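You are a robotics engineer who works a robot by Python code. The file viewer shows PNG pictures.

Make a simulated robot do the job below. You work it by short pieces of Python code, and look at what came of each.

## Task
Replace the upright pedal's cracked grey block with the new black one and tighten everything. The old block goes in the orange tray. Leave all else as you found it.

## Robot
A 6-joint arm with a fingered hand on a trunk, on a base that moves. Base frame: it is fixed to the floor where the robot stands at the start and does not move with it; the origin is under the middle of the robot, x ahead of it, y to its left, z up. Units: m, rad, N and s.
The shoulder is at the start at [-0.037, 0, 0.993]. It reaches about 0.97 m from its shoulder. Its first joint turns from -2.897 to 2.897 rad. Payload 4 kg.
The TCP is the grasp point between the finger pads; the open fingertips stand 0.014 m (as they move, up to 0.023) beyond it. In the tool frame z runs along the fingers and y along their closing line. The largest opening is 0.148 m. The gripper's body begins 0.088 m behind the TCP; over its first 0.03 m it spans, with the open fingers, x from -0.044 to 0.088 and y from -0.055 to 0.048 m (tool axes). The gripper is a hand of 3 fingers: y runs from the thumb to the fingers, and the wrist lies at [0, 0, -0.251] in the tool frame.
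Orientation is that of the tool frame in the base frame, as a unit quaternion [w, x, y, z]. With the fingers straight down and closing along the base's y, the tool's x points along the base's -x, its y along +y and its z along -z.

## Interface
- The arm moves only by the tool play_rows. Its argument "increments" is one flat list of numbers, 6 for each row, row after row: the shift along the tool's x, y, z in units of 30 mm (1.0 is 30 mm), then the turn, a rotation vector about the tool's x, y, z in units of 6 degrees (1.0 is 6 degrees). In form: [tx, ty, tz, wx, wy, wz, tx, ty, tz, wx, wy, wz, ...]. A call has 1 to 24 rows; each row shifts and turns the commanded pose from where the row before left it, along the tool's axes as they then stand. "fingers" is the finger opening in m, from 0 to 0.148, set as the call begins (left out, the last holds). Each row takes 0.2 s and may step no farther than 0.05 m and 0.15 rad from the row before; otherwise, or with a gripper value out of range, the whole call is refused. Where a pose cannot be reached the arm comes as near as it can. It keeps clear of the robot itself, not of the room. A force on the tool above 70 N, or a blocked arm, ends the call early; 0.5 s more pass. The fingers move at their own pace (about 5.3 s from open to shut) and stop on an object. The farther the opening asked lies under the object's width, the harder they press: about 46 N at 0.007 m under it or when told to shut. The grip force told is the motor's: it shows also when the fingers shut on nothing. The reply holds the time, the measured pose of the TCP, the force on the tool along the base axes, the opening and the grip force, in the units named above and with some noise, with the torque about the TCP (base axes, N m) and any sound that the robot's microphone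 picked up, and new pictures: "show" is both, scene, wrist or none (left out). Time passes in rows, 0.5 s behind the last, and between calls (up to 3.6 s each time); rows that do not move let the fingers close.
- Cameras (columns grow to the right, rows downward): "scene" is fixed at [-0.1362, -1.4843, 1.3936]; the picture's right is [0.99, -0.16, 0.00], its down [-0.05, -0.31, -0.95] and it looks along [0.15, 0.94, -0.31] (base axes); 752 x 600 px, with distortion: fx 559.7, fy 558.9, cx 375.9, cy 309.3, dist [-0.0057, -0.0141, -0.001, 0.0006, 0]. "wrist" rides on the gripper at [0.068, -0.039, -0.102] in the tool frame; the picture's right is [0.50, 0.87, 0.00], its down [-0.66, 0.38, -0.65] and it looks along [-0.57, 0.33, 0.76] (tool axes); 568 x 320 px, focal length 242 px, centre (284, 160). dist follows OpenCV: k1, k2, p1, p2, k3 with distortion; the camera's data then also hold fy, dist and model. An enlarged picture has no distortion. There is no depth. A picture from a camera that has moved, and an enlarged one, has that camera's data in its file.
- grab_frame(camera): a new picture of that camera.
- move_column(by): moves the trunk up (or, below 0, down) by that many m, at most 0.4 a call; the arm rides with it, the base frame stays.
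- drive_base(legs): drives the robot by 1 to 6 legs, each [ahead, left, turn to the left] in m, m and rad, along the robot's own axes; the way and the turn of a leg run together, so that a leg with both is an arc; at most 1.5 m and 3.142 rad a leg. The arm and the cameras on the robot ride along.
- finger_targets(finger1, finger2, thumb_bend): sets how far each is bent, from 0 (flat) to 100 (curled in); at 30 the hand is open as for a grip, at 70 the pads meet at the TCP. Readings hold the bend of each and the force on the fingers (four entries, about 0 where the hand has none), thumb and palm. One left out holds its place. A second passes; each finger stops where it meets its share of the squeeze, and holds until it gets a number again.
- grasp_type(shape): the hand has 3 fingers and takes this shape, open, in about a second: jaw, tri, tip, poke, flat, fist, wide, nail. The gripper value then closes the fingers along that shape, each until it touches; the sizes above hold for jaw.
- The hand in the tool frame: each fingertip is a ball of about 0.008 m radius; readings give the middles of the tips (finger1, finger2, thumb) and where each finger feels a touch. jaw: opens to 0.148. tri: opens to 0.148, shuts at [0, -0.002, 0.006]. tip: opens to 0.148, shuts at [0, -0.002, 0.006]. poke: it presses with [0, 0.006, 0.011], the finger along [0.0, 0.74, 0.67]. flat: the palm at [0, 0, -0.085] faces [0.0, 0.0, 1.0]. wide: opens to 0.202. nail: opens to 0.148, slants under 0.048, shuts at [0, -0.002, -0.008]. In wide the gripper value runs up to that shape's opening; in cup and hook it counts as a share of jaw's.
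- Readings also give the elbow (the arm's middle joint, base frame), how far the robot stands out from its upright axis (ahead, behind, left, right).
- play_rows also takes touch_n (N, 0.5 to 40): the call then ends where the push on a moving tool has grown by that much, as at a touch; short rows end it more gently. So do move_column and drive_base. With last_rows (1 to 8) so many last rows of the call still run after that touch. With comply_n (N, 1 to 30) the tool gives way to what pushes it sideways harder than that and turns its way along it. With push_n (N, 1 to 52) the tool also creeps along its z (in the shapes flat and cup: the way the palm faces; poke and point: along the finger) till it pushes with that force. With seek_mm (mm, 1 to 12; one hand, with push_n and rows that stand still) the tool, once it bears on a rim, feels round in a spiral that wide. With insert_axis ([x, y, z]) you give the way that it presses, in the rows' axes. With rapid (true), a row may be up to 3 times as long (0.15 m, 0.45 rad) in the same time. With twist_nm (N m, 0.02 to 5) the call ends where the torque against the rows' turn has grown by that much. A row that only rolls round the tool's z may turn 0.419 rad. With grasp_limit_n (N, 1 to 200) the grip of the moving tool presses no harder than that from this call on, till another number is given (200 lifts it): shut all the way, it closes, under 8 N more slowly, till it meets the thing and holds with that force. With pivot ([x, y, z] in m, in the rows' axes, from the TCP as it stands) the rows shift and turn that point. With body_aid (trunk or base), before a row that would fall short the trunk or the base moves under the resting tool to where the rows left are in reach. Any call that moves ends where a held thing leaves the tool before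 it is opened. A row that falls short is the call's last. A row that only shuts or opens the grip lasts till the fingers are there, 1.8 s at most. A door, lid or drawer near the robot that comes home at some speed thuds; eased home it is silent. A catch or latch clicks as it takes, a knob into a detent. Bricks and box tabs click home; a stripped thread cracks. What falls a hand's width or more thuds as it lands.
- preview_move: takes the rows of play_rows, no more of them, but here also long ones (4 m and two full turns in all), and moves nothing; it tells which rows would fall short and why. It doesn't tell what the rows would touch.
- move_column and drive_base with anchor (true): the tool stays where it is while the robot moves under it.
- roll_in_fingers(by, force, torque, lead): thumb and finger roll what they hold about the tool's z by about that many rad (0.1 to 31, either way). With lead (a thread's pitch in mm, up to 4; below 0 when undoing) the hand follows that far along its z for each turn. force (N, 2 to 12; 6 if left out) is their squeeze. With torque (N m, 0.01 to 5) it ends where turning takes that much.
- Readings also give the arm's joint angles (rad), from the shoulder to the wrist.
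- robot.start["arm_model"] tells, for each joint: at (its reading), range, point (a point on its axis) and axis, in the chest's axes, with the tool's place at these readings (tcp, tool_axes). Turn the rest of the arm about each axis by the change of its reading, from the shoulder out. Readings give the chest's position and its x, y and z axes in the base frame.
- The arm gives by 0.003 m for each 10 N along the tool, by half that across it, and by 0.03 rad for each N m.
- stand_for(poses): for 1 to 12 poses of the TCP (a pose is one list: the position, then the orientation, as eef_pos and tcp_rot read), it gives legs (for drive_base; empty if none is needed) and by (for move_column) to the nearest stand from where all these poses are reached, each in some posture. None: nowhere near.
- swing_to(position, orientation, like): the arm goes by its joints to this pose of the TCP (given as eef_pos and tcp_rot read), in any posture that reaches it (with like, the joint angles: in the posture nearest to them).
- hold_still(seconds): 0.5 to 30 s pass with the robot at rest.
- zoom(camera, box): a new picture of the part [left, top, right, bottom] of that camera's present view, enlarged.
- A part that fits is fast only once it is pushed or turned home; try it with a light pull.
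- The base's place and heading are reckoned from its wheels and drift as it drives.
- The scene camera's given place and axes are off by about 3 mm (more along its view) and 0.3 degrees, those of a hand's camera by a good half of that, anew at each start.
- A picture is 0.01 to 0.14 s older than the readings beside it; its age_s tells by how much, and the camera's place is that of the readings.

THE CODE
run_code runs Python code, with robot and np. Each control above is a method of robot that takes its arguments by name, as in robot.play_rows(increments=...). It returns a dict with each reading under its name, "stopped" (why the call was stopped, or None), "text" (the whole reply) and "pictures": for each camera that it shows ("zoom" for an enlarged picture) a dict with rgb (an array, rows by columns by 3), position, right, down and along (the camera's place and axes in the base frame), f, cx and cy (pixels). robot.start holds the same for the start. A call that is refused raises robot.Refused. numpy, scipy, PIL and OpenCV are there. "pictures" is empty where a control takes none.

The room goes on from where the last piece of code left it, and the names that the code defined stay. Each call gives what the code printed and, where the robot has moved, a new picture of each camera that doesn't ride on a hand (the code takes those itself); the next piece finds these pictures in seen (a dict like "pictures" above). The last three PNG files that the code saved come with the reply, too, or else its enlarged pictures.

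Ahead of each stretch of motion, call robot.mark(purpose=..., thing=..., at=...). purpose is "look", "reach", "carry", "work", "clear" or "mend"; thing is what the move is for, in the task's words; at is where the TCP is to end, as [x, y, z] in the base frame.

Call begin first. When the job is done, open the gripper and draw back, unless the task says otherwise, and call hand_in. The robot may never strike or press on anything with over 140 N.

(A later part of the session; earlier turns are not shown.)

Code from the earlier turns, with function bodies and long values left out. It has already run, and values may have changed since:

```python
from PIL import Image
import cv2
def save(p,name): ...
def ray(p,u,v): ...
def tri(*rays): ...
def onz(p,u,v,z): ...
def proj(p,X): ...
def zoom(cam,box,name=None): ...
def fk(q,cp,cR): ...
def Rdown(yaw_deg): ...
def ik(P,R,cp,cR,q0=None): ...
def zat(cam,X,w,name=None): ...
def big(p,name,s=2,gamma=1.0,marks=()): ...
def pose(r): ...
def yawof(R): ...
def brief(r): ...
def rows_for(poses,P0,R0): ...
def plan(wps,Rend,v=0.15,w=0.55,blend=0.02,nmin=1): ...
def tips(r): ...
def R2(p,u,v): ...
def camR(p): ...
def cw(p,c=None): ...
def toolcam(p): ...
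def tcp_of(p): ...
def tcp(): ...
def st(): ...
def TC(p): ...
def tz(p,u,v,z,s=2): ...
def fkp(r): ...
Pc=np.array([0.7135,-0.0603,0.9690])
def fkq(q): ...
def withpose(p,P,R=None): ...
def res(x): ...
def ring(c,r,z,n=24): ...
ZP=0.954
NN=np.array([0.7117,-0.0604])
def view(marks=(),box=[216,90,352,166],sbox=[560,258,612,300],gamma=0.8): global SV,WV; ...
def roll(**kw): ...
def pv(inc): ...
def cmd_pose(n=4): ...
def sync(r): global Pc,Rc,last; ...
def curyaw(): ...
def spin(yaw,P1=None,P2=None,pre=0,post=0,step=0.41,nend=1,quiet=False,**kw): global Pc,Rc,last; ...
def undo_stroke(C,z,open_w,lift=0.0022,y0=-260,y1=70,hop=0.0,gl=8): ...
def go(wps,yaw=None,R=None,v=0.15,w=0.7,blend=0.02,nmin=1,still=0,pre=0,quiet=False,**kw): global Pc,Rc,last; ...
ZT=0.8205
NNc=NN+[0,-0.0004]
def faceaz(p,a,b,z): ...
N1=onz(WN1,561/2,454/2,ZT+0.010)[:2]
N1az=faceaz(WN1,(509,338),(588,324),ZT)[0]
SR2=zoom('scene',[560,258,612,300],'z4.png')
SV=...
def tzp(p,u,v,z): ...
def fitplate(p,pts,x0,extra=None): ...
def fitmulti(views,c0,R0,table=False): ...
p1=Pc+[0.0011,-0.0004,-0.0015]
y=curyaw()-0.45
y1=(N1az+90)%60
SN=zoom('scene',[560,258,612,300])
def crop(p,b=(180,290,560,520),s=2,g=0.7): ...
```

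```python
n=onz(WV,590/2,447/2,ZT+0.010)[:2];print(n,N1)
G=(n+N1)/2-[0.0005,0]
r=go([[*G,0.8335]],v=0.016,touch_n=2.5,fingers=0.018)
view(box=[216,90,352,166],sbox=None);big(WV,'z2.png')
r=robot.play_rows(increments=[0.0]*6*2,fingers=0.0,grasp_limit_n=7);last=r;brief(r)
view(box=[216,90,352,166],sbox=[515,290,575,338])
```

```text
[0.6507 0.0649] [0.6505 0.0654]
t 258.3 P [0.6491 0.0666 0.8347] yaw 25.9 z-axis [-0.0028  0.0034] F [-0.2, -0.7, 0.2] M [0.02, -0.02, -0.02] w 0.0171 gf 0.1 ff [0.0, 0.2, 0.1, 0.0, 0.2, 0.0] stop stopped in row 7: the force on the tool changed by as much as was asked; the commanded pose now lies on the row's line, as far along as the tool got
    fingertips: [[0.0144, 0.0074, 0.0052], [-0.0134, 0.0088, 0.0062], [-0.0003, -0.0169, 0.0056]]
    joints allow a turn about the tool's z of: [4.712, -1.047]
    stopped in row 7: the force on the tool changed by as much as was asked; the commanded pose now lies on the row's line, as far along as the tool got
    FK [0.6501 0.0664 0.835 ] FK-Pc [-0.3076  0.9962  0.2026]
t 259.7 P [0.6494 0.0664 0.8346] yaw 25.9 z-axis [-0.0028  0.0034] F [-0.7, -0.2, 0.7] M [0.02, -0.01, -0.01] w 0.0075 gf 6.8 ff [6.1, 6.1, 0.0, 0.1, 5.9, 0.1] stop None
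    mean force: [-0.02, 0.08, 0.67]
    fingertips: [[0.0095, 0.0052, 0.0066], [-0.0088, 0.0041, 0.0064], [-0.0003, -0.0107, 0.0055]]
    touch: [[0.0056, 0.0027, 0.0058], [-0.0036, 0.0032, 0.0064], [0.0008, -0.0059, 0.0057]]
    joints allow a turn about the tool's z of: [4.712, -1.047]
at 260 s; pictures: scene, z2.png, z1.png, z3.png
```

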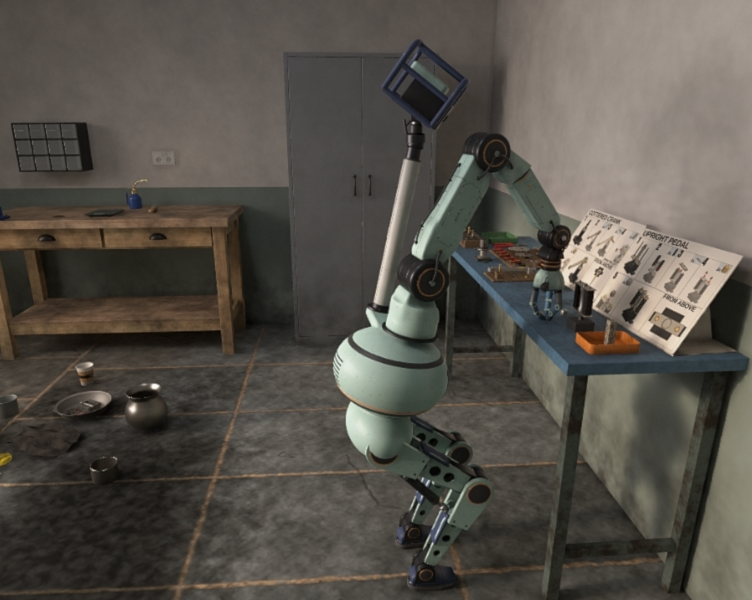

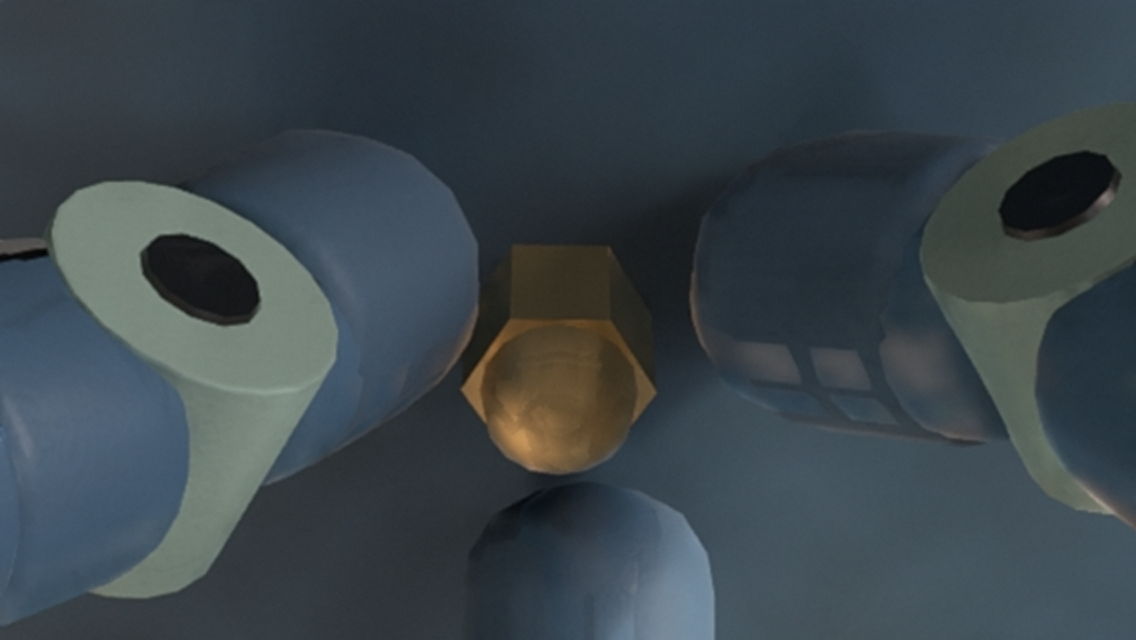

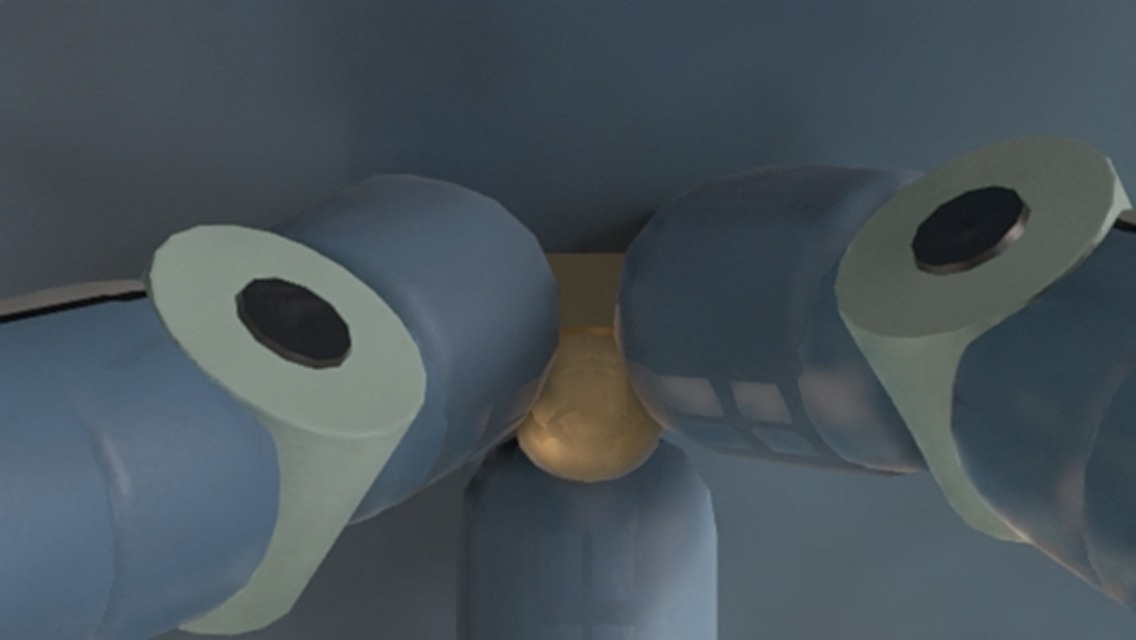

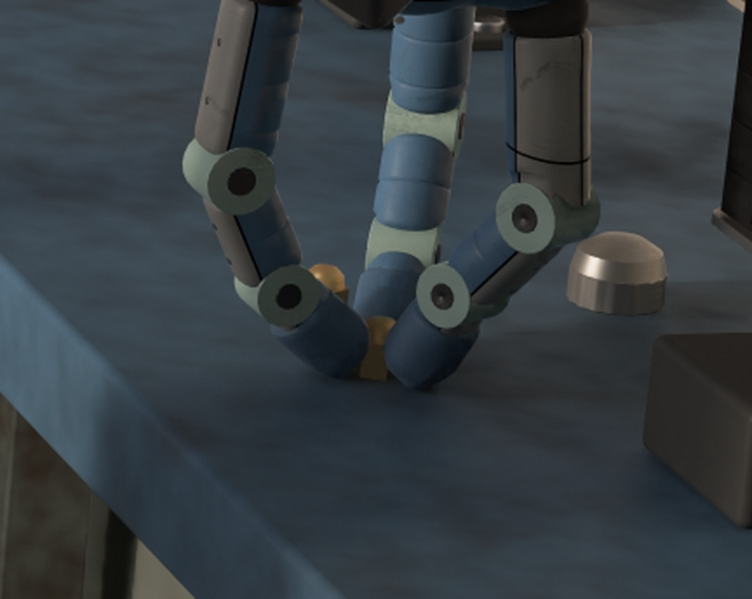

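```python
robot.mark(purpose='carry',thing="near cap nut",at=[*NN,0.973])
r=go([[Pc[0],Pc[1],1.0],[*NNc,1.003],[*NNc,0.988]],yaw=70,blend=0.06,v=0.13)
view(box=[216,78,352,154],marks=ring(NN,0.0018,ZP+0.008,8))
```

```text
t 263.0 P [ 0.7133 -0.0601  0.9881] yaw 70.0 z-axis [-0.0011  0.0016] F [0.4, 0.3, -0.2] M [-0.01, -0.02, 0.02] w 0.0075 gf 7.0 ff [6.1, 5.9, 0.1, 0.0, 5.9, 0.0] stop None
    fingertips: [[0.0095, 0.0052, 0.0066], [-0.0088, 0.0041, 0.0064], [-0.0003, -0.0107, 0.0055]]
    touch: [[0.0049, 0.0026, 0.0053], [-0.0042, 0.0034, 0.0062], [-0.0001, -0.0062, 0.0059]]
    joints allow a turn about the tool's z of: [5.934, 0.0]
    FK [ 0.7136 -0.0603  0.9876] FK-Pc [ 1.932   0.5072 -0.3794]
at 263 s; pictures: scene, z1.png, z3.png
```

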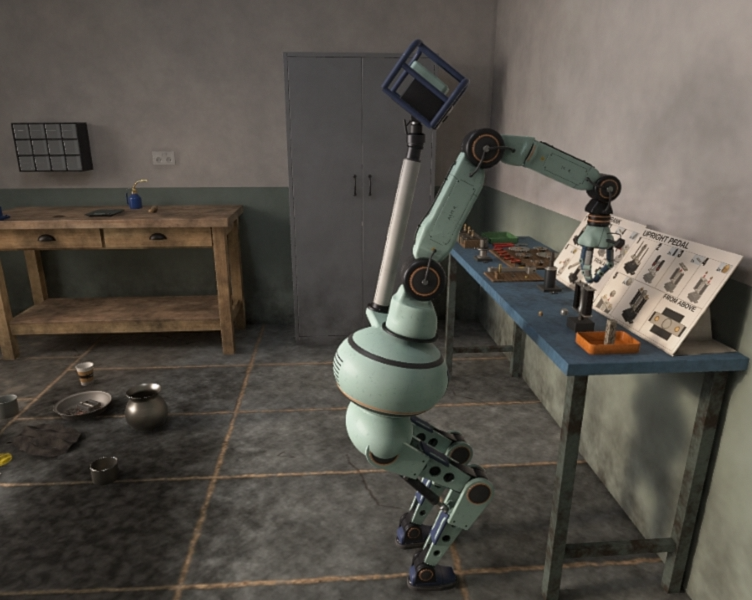

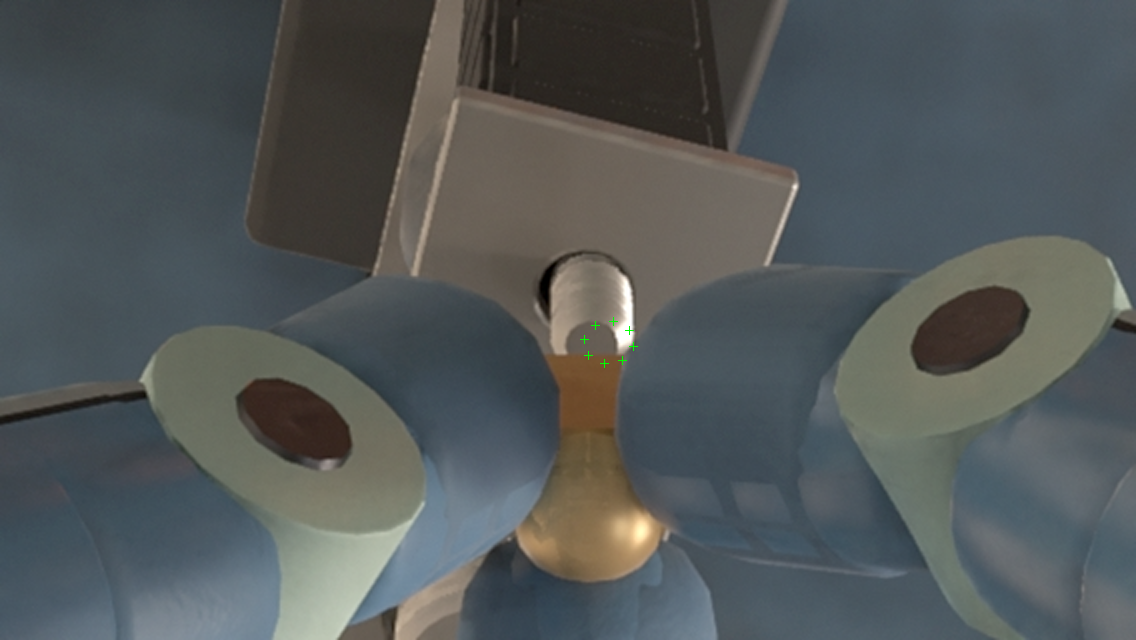

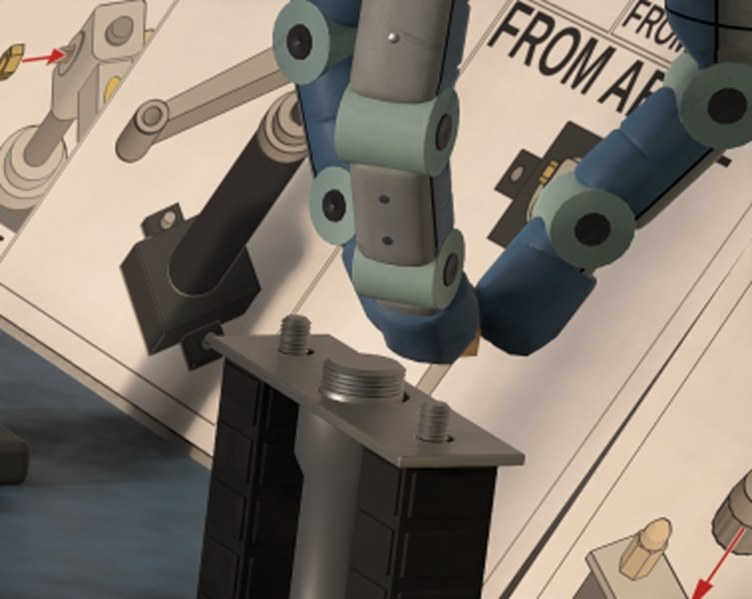

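```python
z0=fkp(last)[2]
n=onz(WV,590/2,505/2,z0-0.0046);rd=onz(WV,591/2,344/2,0.962);print(n,rd,(rd-n)*1000)
d=(rd-n)[:2]*0.7
r=go([[Pc[0]+d[0],Pc[1]+d[1],0.982],[Pc[0]+d[0],Pc[1]+d[1],0.969]],v=0.012,touch_n=2.5)
view(box=[216,78,352,154],marks=ring(NN,0.0018,ZP+0.008,8))
```

```text
[ 0.7133 -0.0607  0.983 ] [ 0.7129 -0.06    0.962 ] [ -0.4028   0.6569 -21.0206]
t 265.6 P [ 0.7133 -0.0609  0.973 ] yaw 70.0 z-axis [-0.0011  0.0016] F [0.7, 1.4, 1.4] M [-0.01, -0.02, 0.03] w 0.0084 gf 7.4 ff [5.6, 6.6, 0.0, 0.0, 6.3, 0.0] stop stopped in row 10: the force on the tool changed by as much as was asked; the commanded pose now lies on the row's line, as far along as the tool got
    fingertips: [[0.0105, 0.0061, 0.0067], [-0.0102, 0.0046, 0.0064], [0.0001, -0.0111, 0.0049]]
    touch: [[0.0044, 0.0031, 0.0068], [-0.0053, 0.0029, 0.0065], [0.0002, -0.0052, 0.005]]
    joints allow a turn about the tool's z of: [5.934, 0.0]
    stopped in row 10: the force on the tool changed by as much as was asked; the commanded pose now lies on the row's line, as far along as the tool got
    FK [ 0.7127 -0.0602  0.9719] FK-Pc [ 1.1802  0.4333 -1.4502]
at 266 s; pictures: scene, z1.png, z3.png
```

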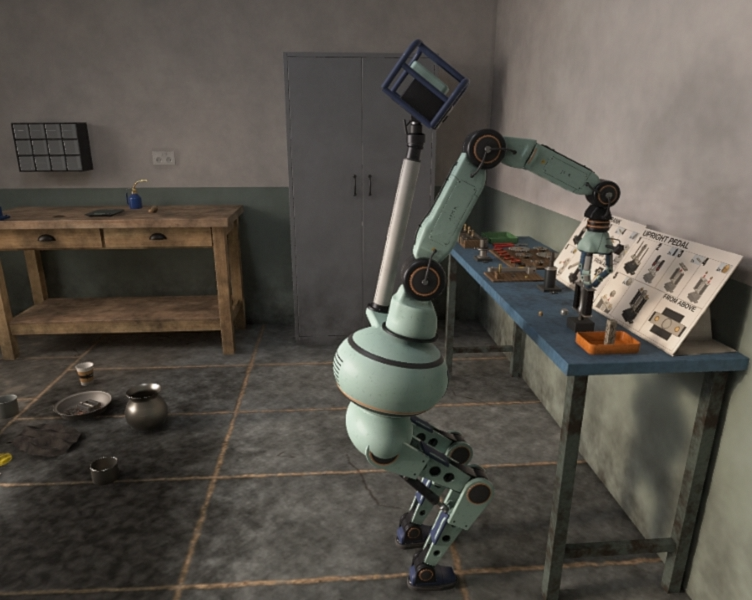

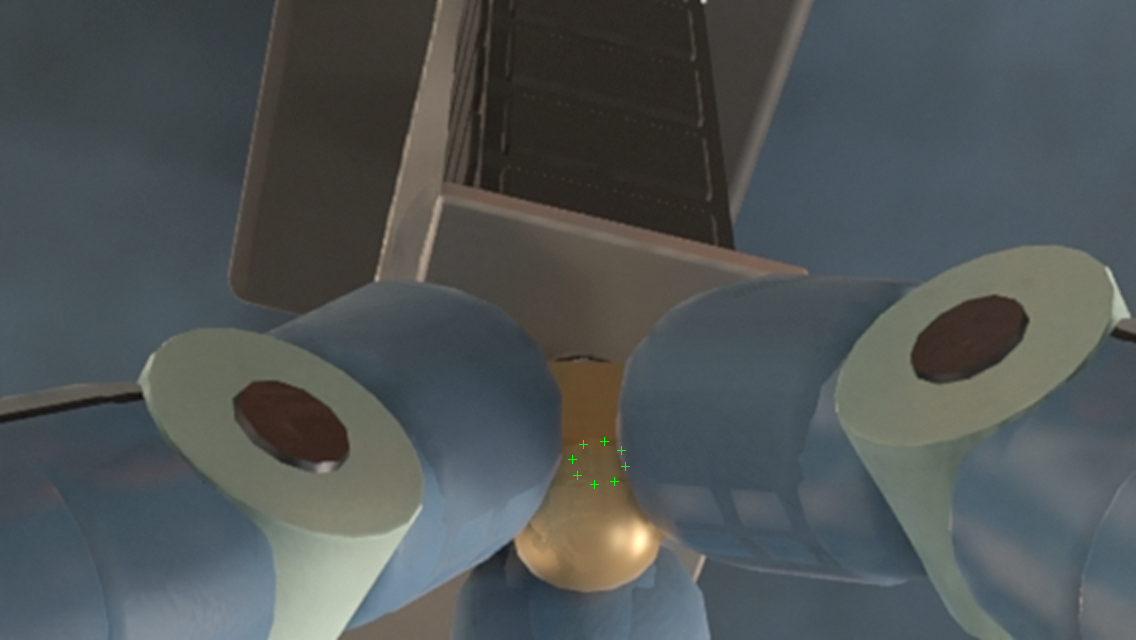

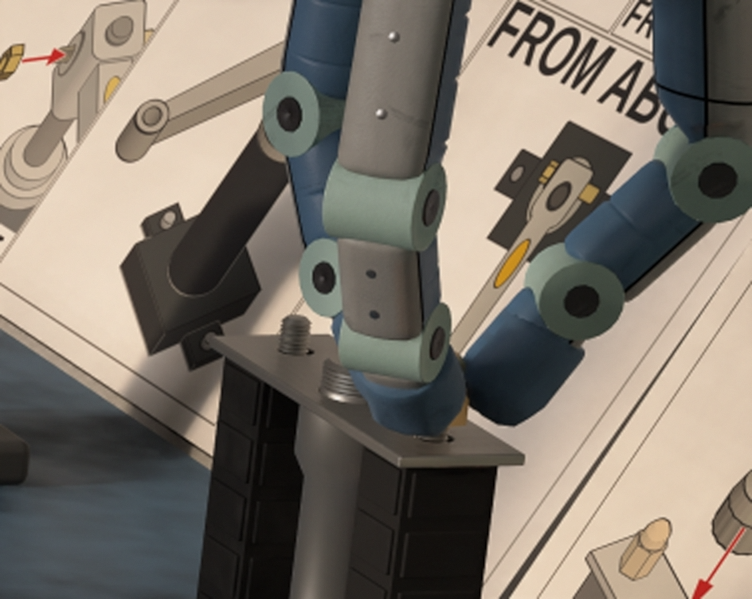

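```python
robot.mark(purpose='work',thing="near cap nut",at=[*NN,0.9695])
C=Pc[:2].copy()+[0,0.0002];z=Pc[2]
spin(-230,P1=[*C,z-0.0008],P2=[*C,z-0.0012],post=2)
spin(70,P1=[*C,0.9725],P2=[*C,0.9715],pre=1,nend=1,fingers=0.0175)
view(marks=ring(NN,0.0052,ZP+0.013,12))
```

```text
t 269.0 P [ 0.712  -0.0614  0.9727] yaw 129.7 z-axis [0.0027 0.001 ] F [0.4, 1.6, 0.6] M [0.03, -0.02, 0.01] w 0.0068 gf 6.9 ff [6.0, 6.3, 0.0, 0.0, 6.7, 0.1] stop None
    mean force: [0.75, 0.36, 0.92]
    fingertips: [[0.0096, 0.0048, 0.0064], [-0.0091, 0.0045, 0.0057], [0.0003, -0.012, 0.0057]]
    touch: [[0.0054, 0.0024, 0.0066], [-0.0034, 0.0016, 0.0053], [0.0006, -0.0057, 0.0059]]
    joints allow a turn about the tool's z of: [0.698, -5.236]
    FK [ 0.7119 -0.0605  0.9721] FK-Pc [ 0.4707 -0.0316 -0.0924] yaw -230.0
t 273.3 P [ 0.7121 -0.0604  0.9719] yaw 70.2 z-axis [-0.0005 -0.0028] F [-0.4, 0.4, 0.0] M [0.0, -0.02, -0.03] w 0.0171 gf 0.0 ff [0.1, 0.0, 0.1, 0.0, 0.1, 0.0] stop None
    fingertips: [[0.014, 0.0075, 0.0063], [-0.0146, 0.0082, 0.0062], [0.0006, -0.0171, 0.0061]]
    joints allow a turn about the tool's z of: [5.934, 0.0]
    FK [ 0.7126 -0.0601  0.9703] FK-Pc [ 1.1088  0.3602 -1.2382] yaw 70.0
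at 273 s; pictures: scene, z1.png, z3.png
```

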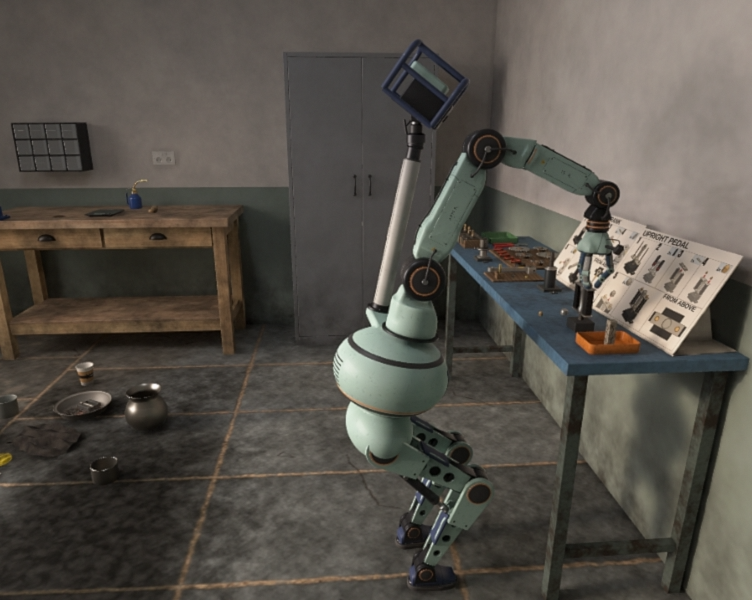

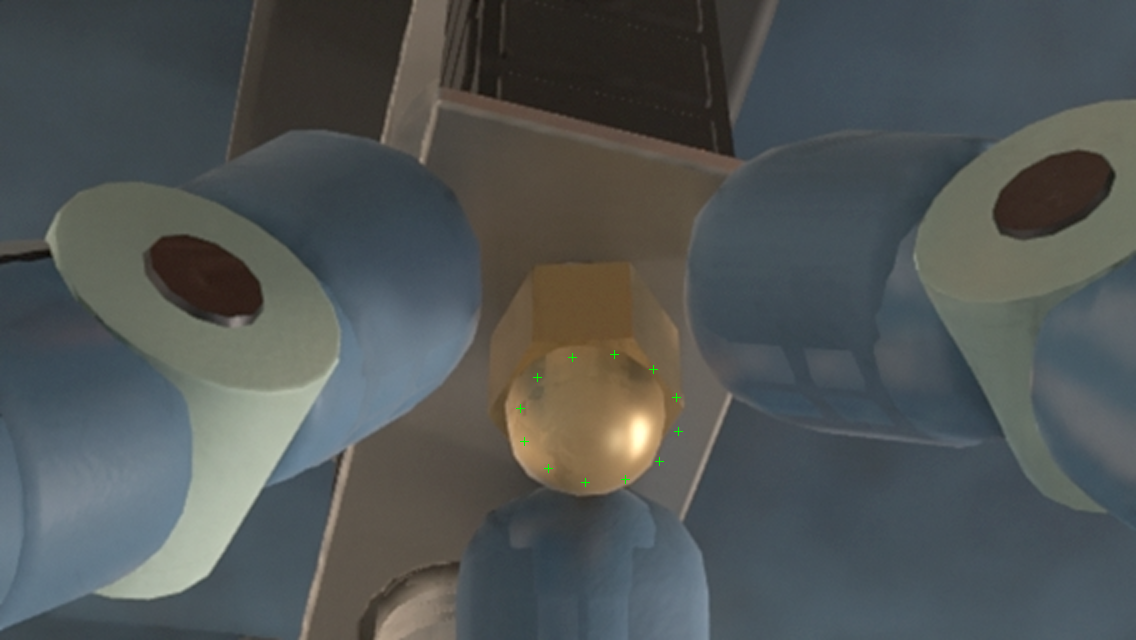

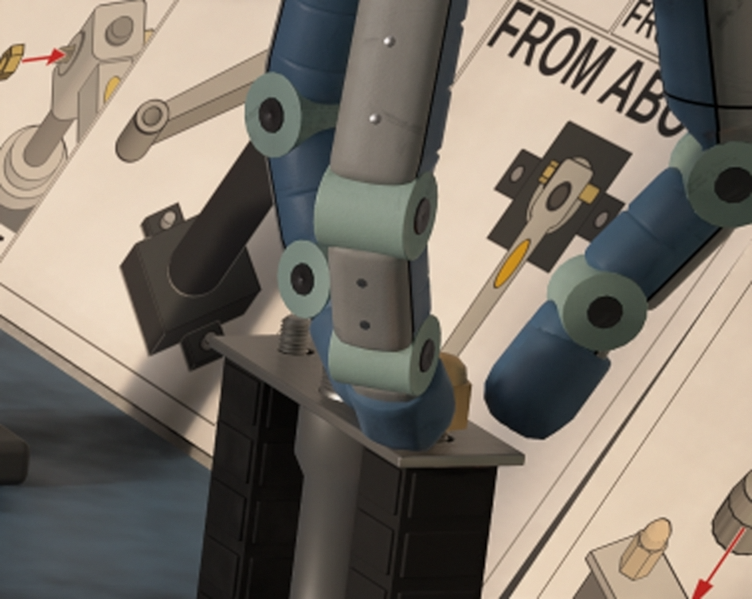

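```python
def do_stroke(C,z1,y1=-230,gl=7,tw=0.12,step=0.41,post=0):
    return spin(y1,P1=[*C,(Pc[2]+z1)/2],P2=[*C,z1],pre=2,post=post,fingers=0.0,grasp_limit_n=gl,twist_nm=tw,step=step)
def back(C,z,w,y0=70,hop=0.0012):
    return spin(y0,P1=[*C,z+hop],P2=[*C,z],pre=1,nend=1,fingers=w,quiet=True)
for z1 in [0.9708,0.9703,0.9702]:
    r=do_stroke(C,z1)
    if r['stopped']: break
    back(C,z1,0.0175)
view(marks=ring(NN,0.0052,ZP+0.011,12))
```

```text
t 277.7 P [ 0.7123 -0.0606  0.9697] yaw 129.8 z-axis [-0.0019  0.0053] F [2.6, -0.3, -0.2] M [0.0, -0.02, 0.0] w 0.0062 gf 6.8 ff [6.3, 5.0, 0.0, 0.0, 8.1, 0.1] stop None
    fingertips: [[0.0098, 0.0056, 0.0059], [-0.0093, 0.0045, 0.0055], [0.001, -0.0117, 0.0058]]
    touch: [[0.0048, 0.0029, 0.0058], [-0.003, 0.002, 0.0064], [0.0001, -0.006, 0.0068]]
    joints allow a turn about the tool's z of: [0.698, -5.236]
    FK [ 0.7115 -0.0596  0.9695] FK-Pc [-0.0203  0.8104 -1.3277] yaw -230.0
t 286.4 P [ 0.7111 -0.0605  0.9683] yaw 129.8 z-axis [0.0027 0.001 ] F [1.6, 0.1, -0.8] M [-0.02, -0.04, 0.02] w 0.0071 gf 7.5 ff [7.0, 5.4, 0.0, 0.1, 9.5, 0.1] stop None
    fingertips: [[0.0104, 0.007, 0.0056], [-0.0085, 0.0053, 0.0052], [0.0002, -0.011, 0.0056]]
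    touch: [[0.005, 0.0042, 0.0074], [-0.0036, 0.0017, 0.0064], [0.0, -0.0068, 0.0075]]
    joints allow a turn about the tool's z of: [0.698, -5.236]
    FK [ 0.7122 -0.0602  0.9691] FK-Pc [ 0.717   0.2404 -1.1532] yaw -230.0
t 295.2 P [ 0.712  -0.0586  0.97  ] yaw 130.1 z-axis [0.0008 0.0018] F [1.7, -0.9, 0.7] M [-0.02, 0.01, -0.03] w 0.0067 gf 5.0 ff [5.2, 7.4, 0.0, 0.0, 7.1, 0.0] stop None
    fingertips: [[0.01, 0.0057, 0.0061], [-0.0098, 0.0063, 0.006], [-0.0005, -0.0113, 0.0057]]
    touch: [[0.0047, 0.0024, 0.0058], [-0.0058, 0.0034, 0.0082], [-0.0001, -0.0071, 0.007]]
    joints allow a turn about the tool's z of: [0.698, -5.236]
    FK [ 0.7122 -0.0613  0.9685] FK-Pc [ 0.7318 -0.8742 -1.6938] yaw -230.0
at 300 s; pictures: scene, z1.png, z3.png
```

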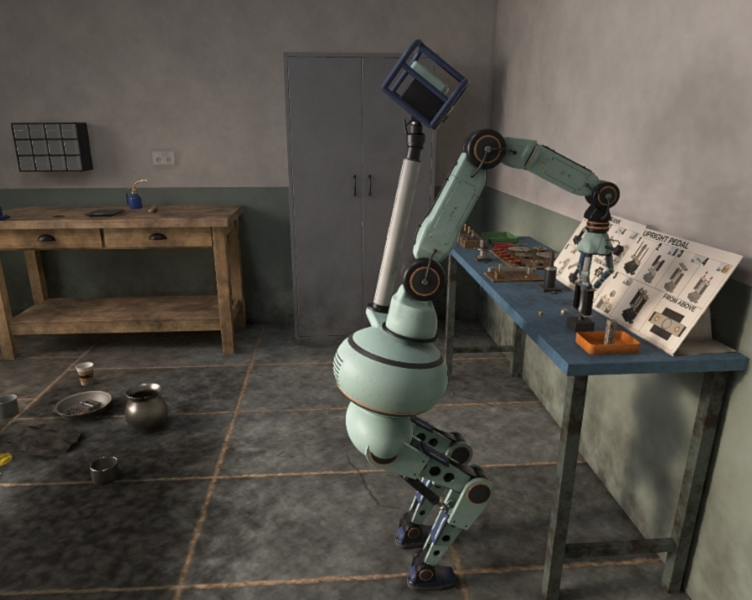

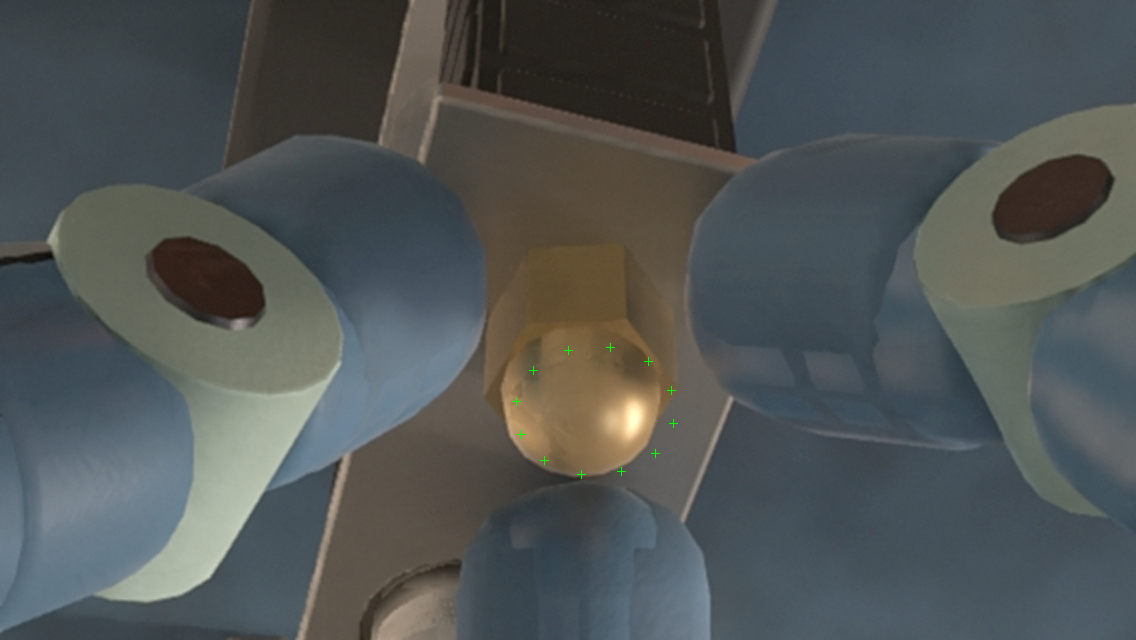

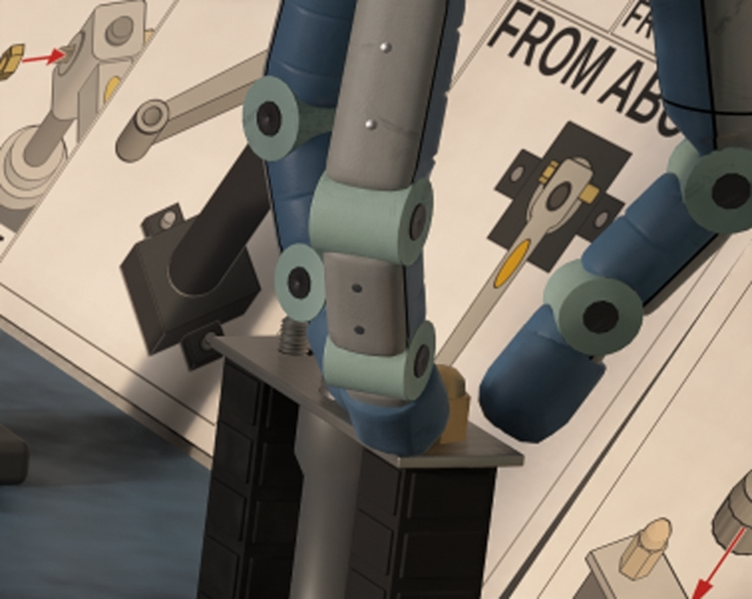

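```python
C=C+[0.0003,0]
r=do_stroke(C,0.9700,y1=-260,gl=14,tw=0.15,step=0.3)
view(marks=ring(NN,0.0052,ZP+0.010,12))
```

```text
t 305.2 P [ 0.7114 -0.0608  0.9753] yaw 99.7 z-axis [ 0. -0.] F [0.8, -0.3, 11.8] M [0.01, -0.02, 0.04] w 0.0075 gf 5.6 ff [7.4, 8.4, 0.0, 0.1, 8.6, 0.0] stop None
    fingertips: [[0.0079, 0.0027, 0.0045], [-0.0074, 0.0049, 0.0043], [0.0004, -0.0093, 0.0052]]
    touch: [[0.0045, 0.0009, 0.0092], [-0.004, 0.0028, 0.0088], [0.0005, -0.0046, 0.0076]]
    joints allow a turn about the tool's z of: [0.175, -5.76]
    FK [ 0.712  -0.0617  0.974 ] FK-Pc [ 0.2359 -1.2541  3.959 ] yaw -260.0
at 305 s; pictures: scene, z1.png, z3.png
```

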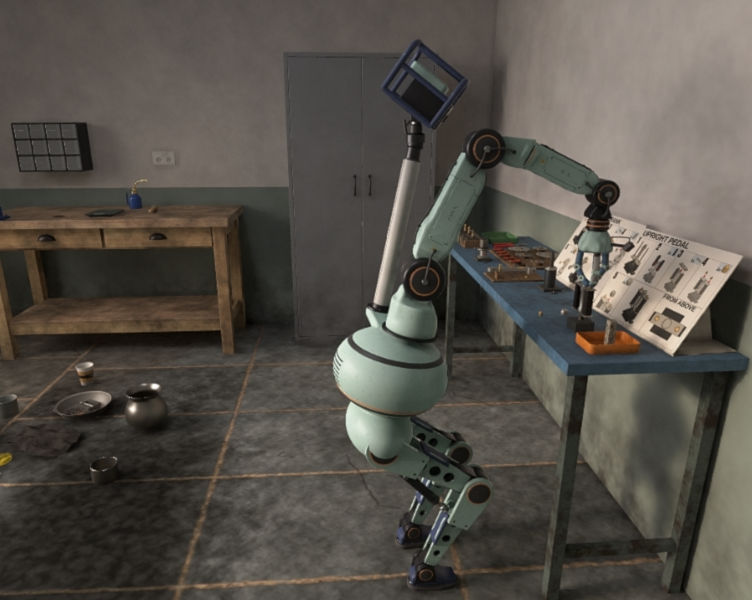

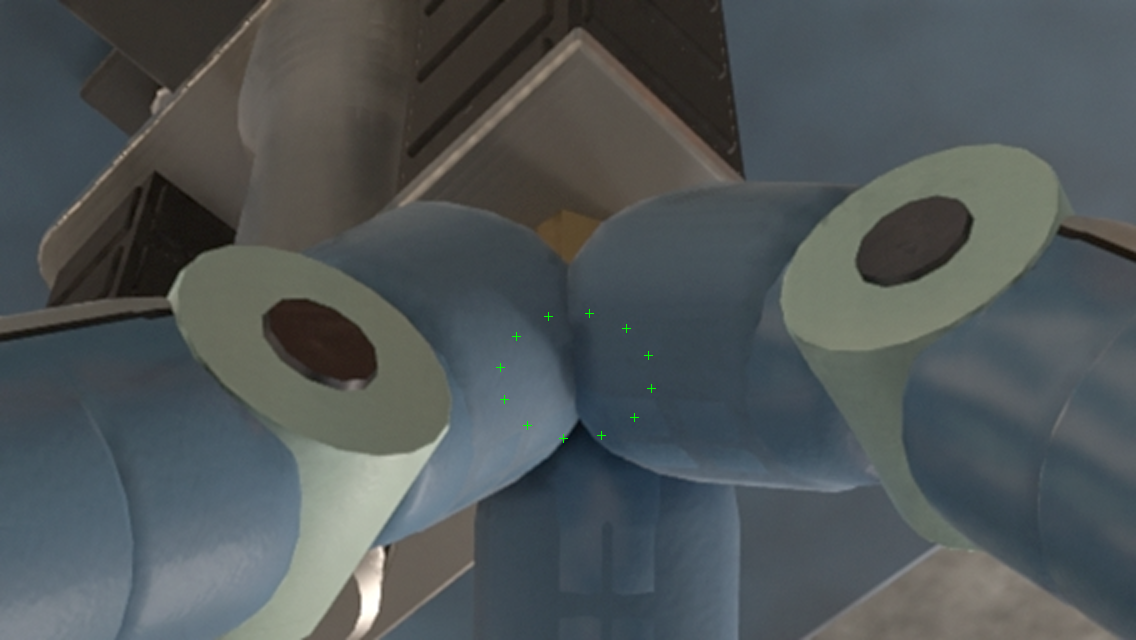

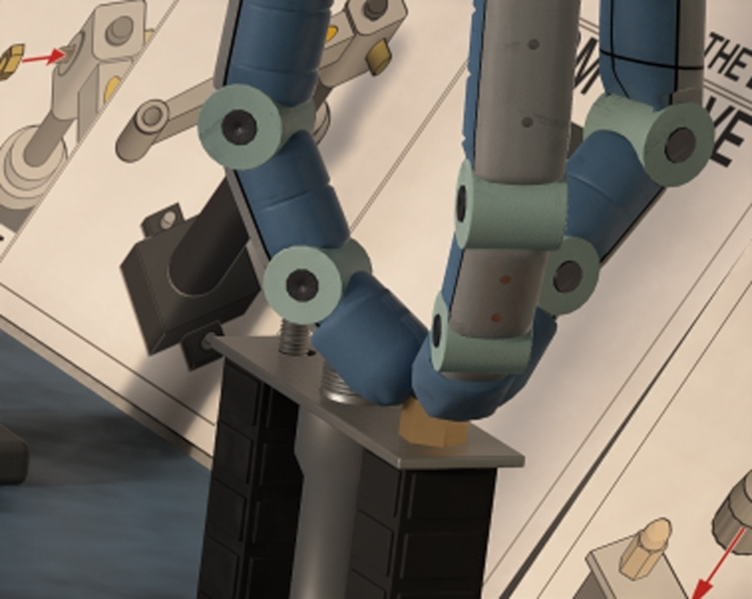

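```python
spin(-160.7,P1=[*C,0.9722],P2=[*C,0.9700],pre=1,nend=2,fingers=0.0175)
view(marks=ring(NN,0.0052,ZP+0.010,12))
```

```text
t 308.6 P [ 0.7114 -0.0601  0.9696] yaw -160.5 z-axis [ 0.0003 -0.002 ] F [0.3, -0.7, 0.4] M [0.01, 0.0, -0.01] w 0.018 gf 0.0 ff [0.0, 0.0, 0.0, 0.1, 0.1, 0.0] stop None
    fingertips: [[0.0146, 0.0086, 0.0061], [-0.0137, 0.0076, 0.0063], [-0.0011, -0.0162, 0.0048]]
    joints allow a turn about the tool's z of: [1.92, -4.014]
    FK [ 0.7114 -0.0608  0.9691] FK-Pc [-0.3903 -0.3626 -0.8686] yaw -160.7
at 309 s; pictures: scene, z1.png, z3.png
```

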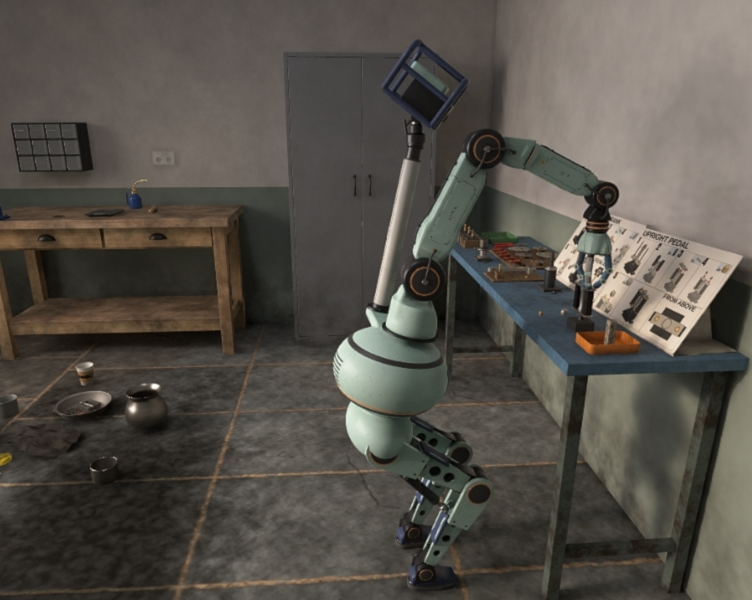

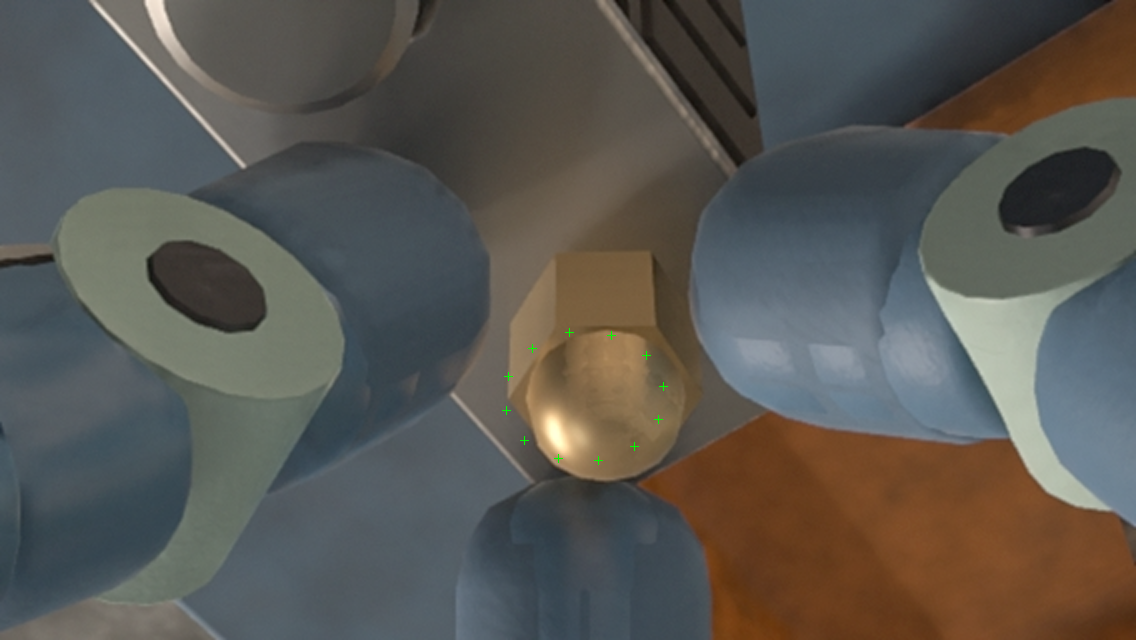

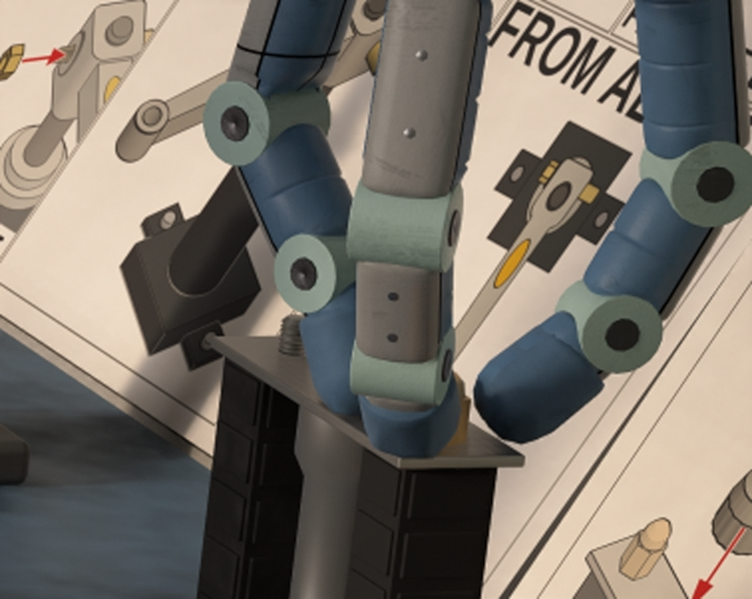

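```python
az0=faceaz(WV,(556,253),(651,251),ZP);print(az0)
C=C+[0.0006,-0.0005]
r=go([[*C,0.9690]],fingers=0.0,grasp_limit_n=12,still=2)
r=roll(by=0.6,force=12,torque=0.15,lead=1.0)
view(marks=ring(NN,0.0052,ZP+0.010,12))
```

```text
(np.float64(50.677088906757234), np.float64(0.006414572884425775))
t 309.7 P [ 0.7116 -0.0596  0.9678] yaw -160.7 z-axis [0. 0.] F [0.4, -0.2, 1.4] M [-0.04, -0.02, -0.01] w 0.0097 gf 8.2 ff [9.1, 8.3, 0.0, 0.1, 7.2, 0.0] stop None
    mean force: [-0.09, -0.4, 2.95]
    fingertips: [[0.0094, 0.0048, 0.0055], [-0.0103, 0.0048, 0.0049], [-0.0001, -0.0115, 0.0043]]
    touch: [[0.0047, 0.0036, 0.0064], [-0.0053, 0.0029, 0.0055], [0.0002, -0.0054, 0.0055]]
    joints allow a turn about the tool's z of: [1.92, -4.014]
    FK [ 0.7121 -0.061   0.9678] FK-Pc [-0.2601 -0.0974 -1.1854]
t 313.8 P [ 0.7119 -0.0594  0.9677] yaw 164.9 z-axis [ 0.0017 -0.0022] F [-0.6, 0.2, -0.1] M [0.01, 0.02, 0.02] w 0.017 gf 0.0 ff [0.2, 0.2, 0.0, 0.0, 0.1, 0.0] stop None
    mean force: [0.02, -0.38, 3.1]
    fingertips: [[0.0129, 0.0042, 0.0051], [-0.0126, 0.0083, 0.0047], [0.0001, -0.0138, 0.0036]]
    fingers rolled: 0.593
    strokes: 1
    FK [ 0.7126 -0.0603  0.9687] q7 1.676
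at 314 s; pictures: scene, z1.png, z3.png
```

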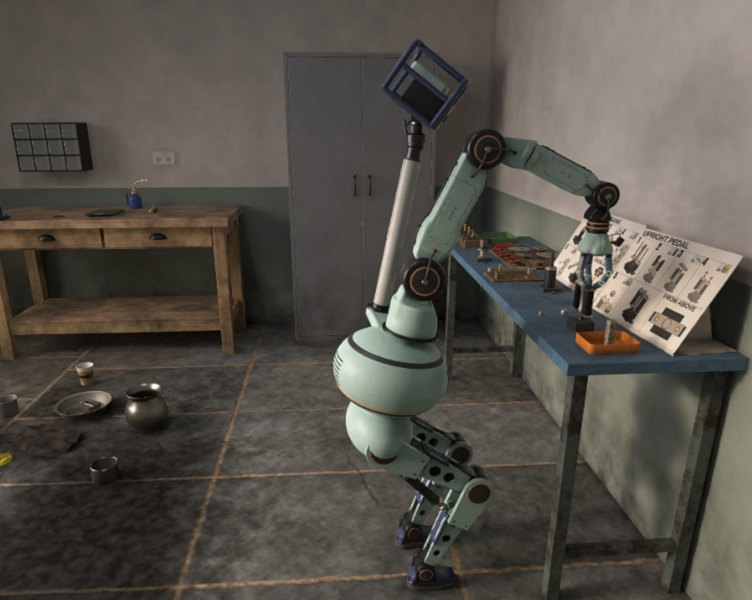

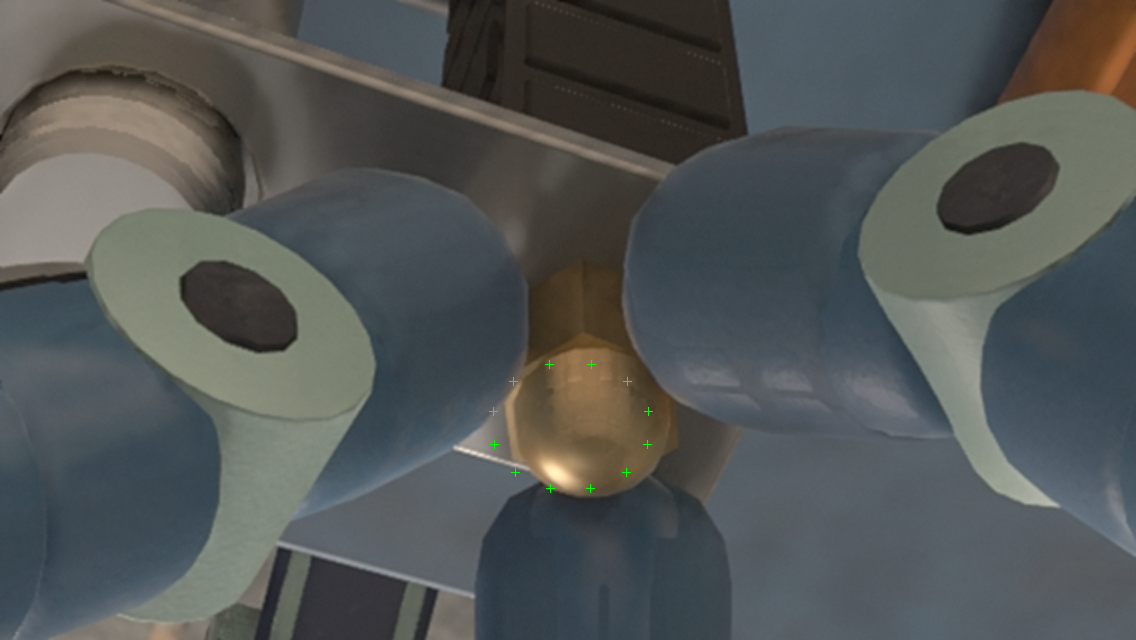

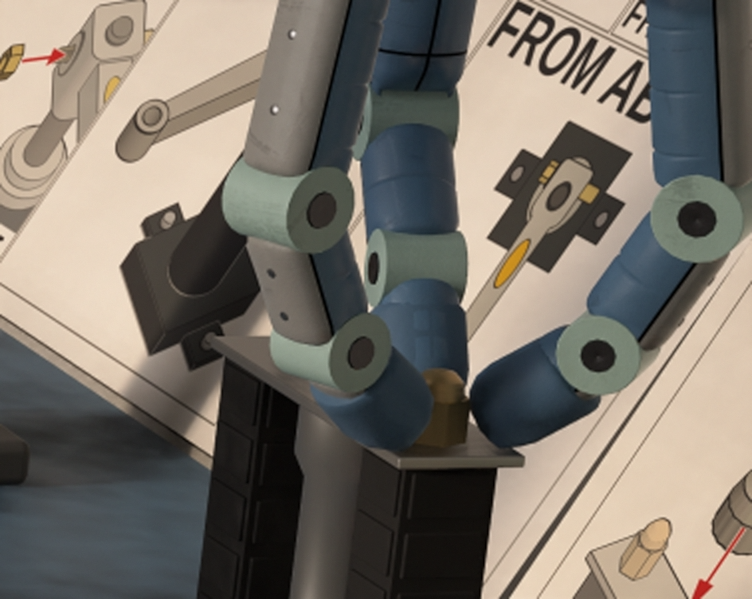

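```python
spin(-160.3,P1=[*C,0.9705],P2=[*C,0.9690],pre=1,nend=1,fingers=0.0175,quiet=True)
r=spin(-210,P1=[*C,0.9683],pre=3,post=4,step=0.14,fingers=0.0,grasp_limit_n=28,twist_nm=0.25)
view(marks=ring(NN,0.0052,ZP+0.010,12))
```

```text
t 319.2 P [ 0.7146 -0.062   0.9691] yaw 150.1 z-axis [ 0.0039 -0.001 ] F [3.0, -2.5, 5.5] M [0.0, -0.07, -0.02] w 0.0061 gf 28.3 ff [0.0, 0.1, 0.1, 0.0, 0.1, 0.1] stop None
    mean force: [4.77, -0.26, 6.81]
    fingertips: [[0.0076, -0.0065, 0.0014], [0.0069, 0.0062, -0.0003], [-0.0008, -0.0125, 0.0056]]
    joints allow a turn about the tool's z of: [1.047, -4.887]
    FK [ 0.7147 -0.0621  0.9708] FK-Pc [ 2.3526 -1.1091  2.5218] yaw -210.0
at 319 s; pictures: scene, z1.png, z3.png
```

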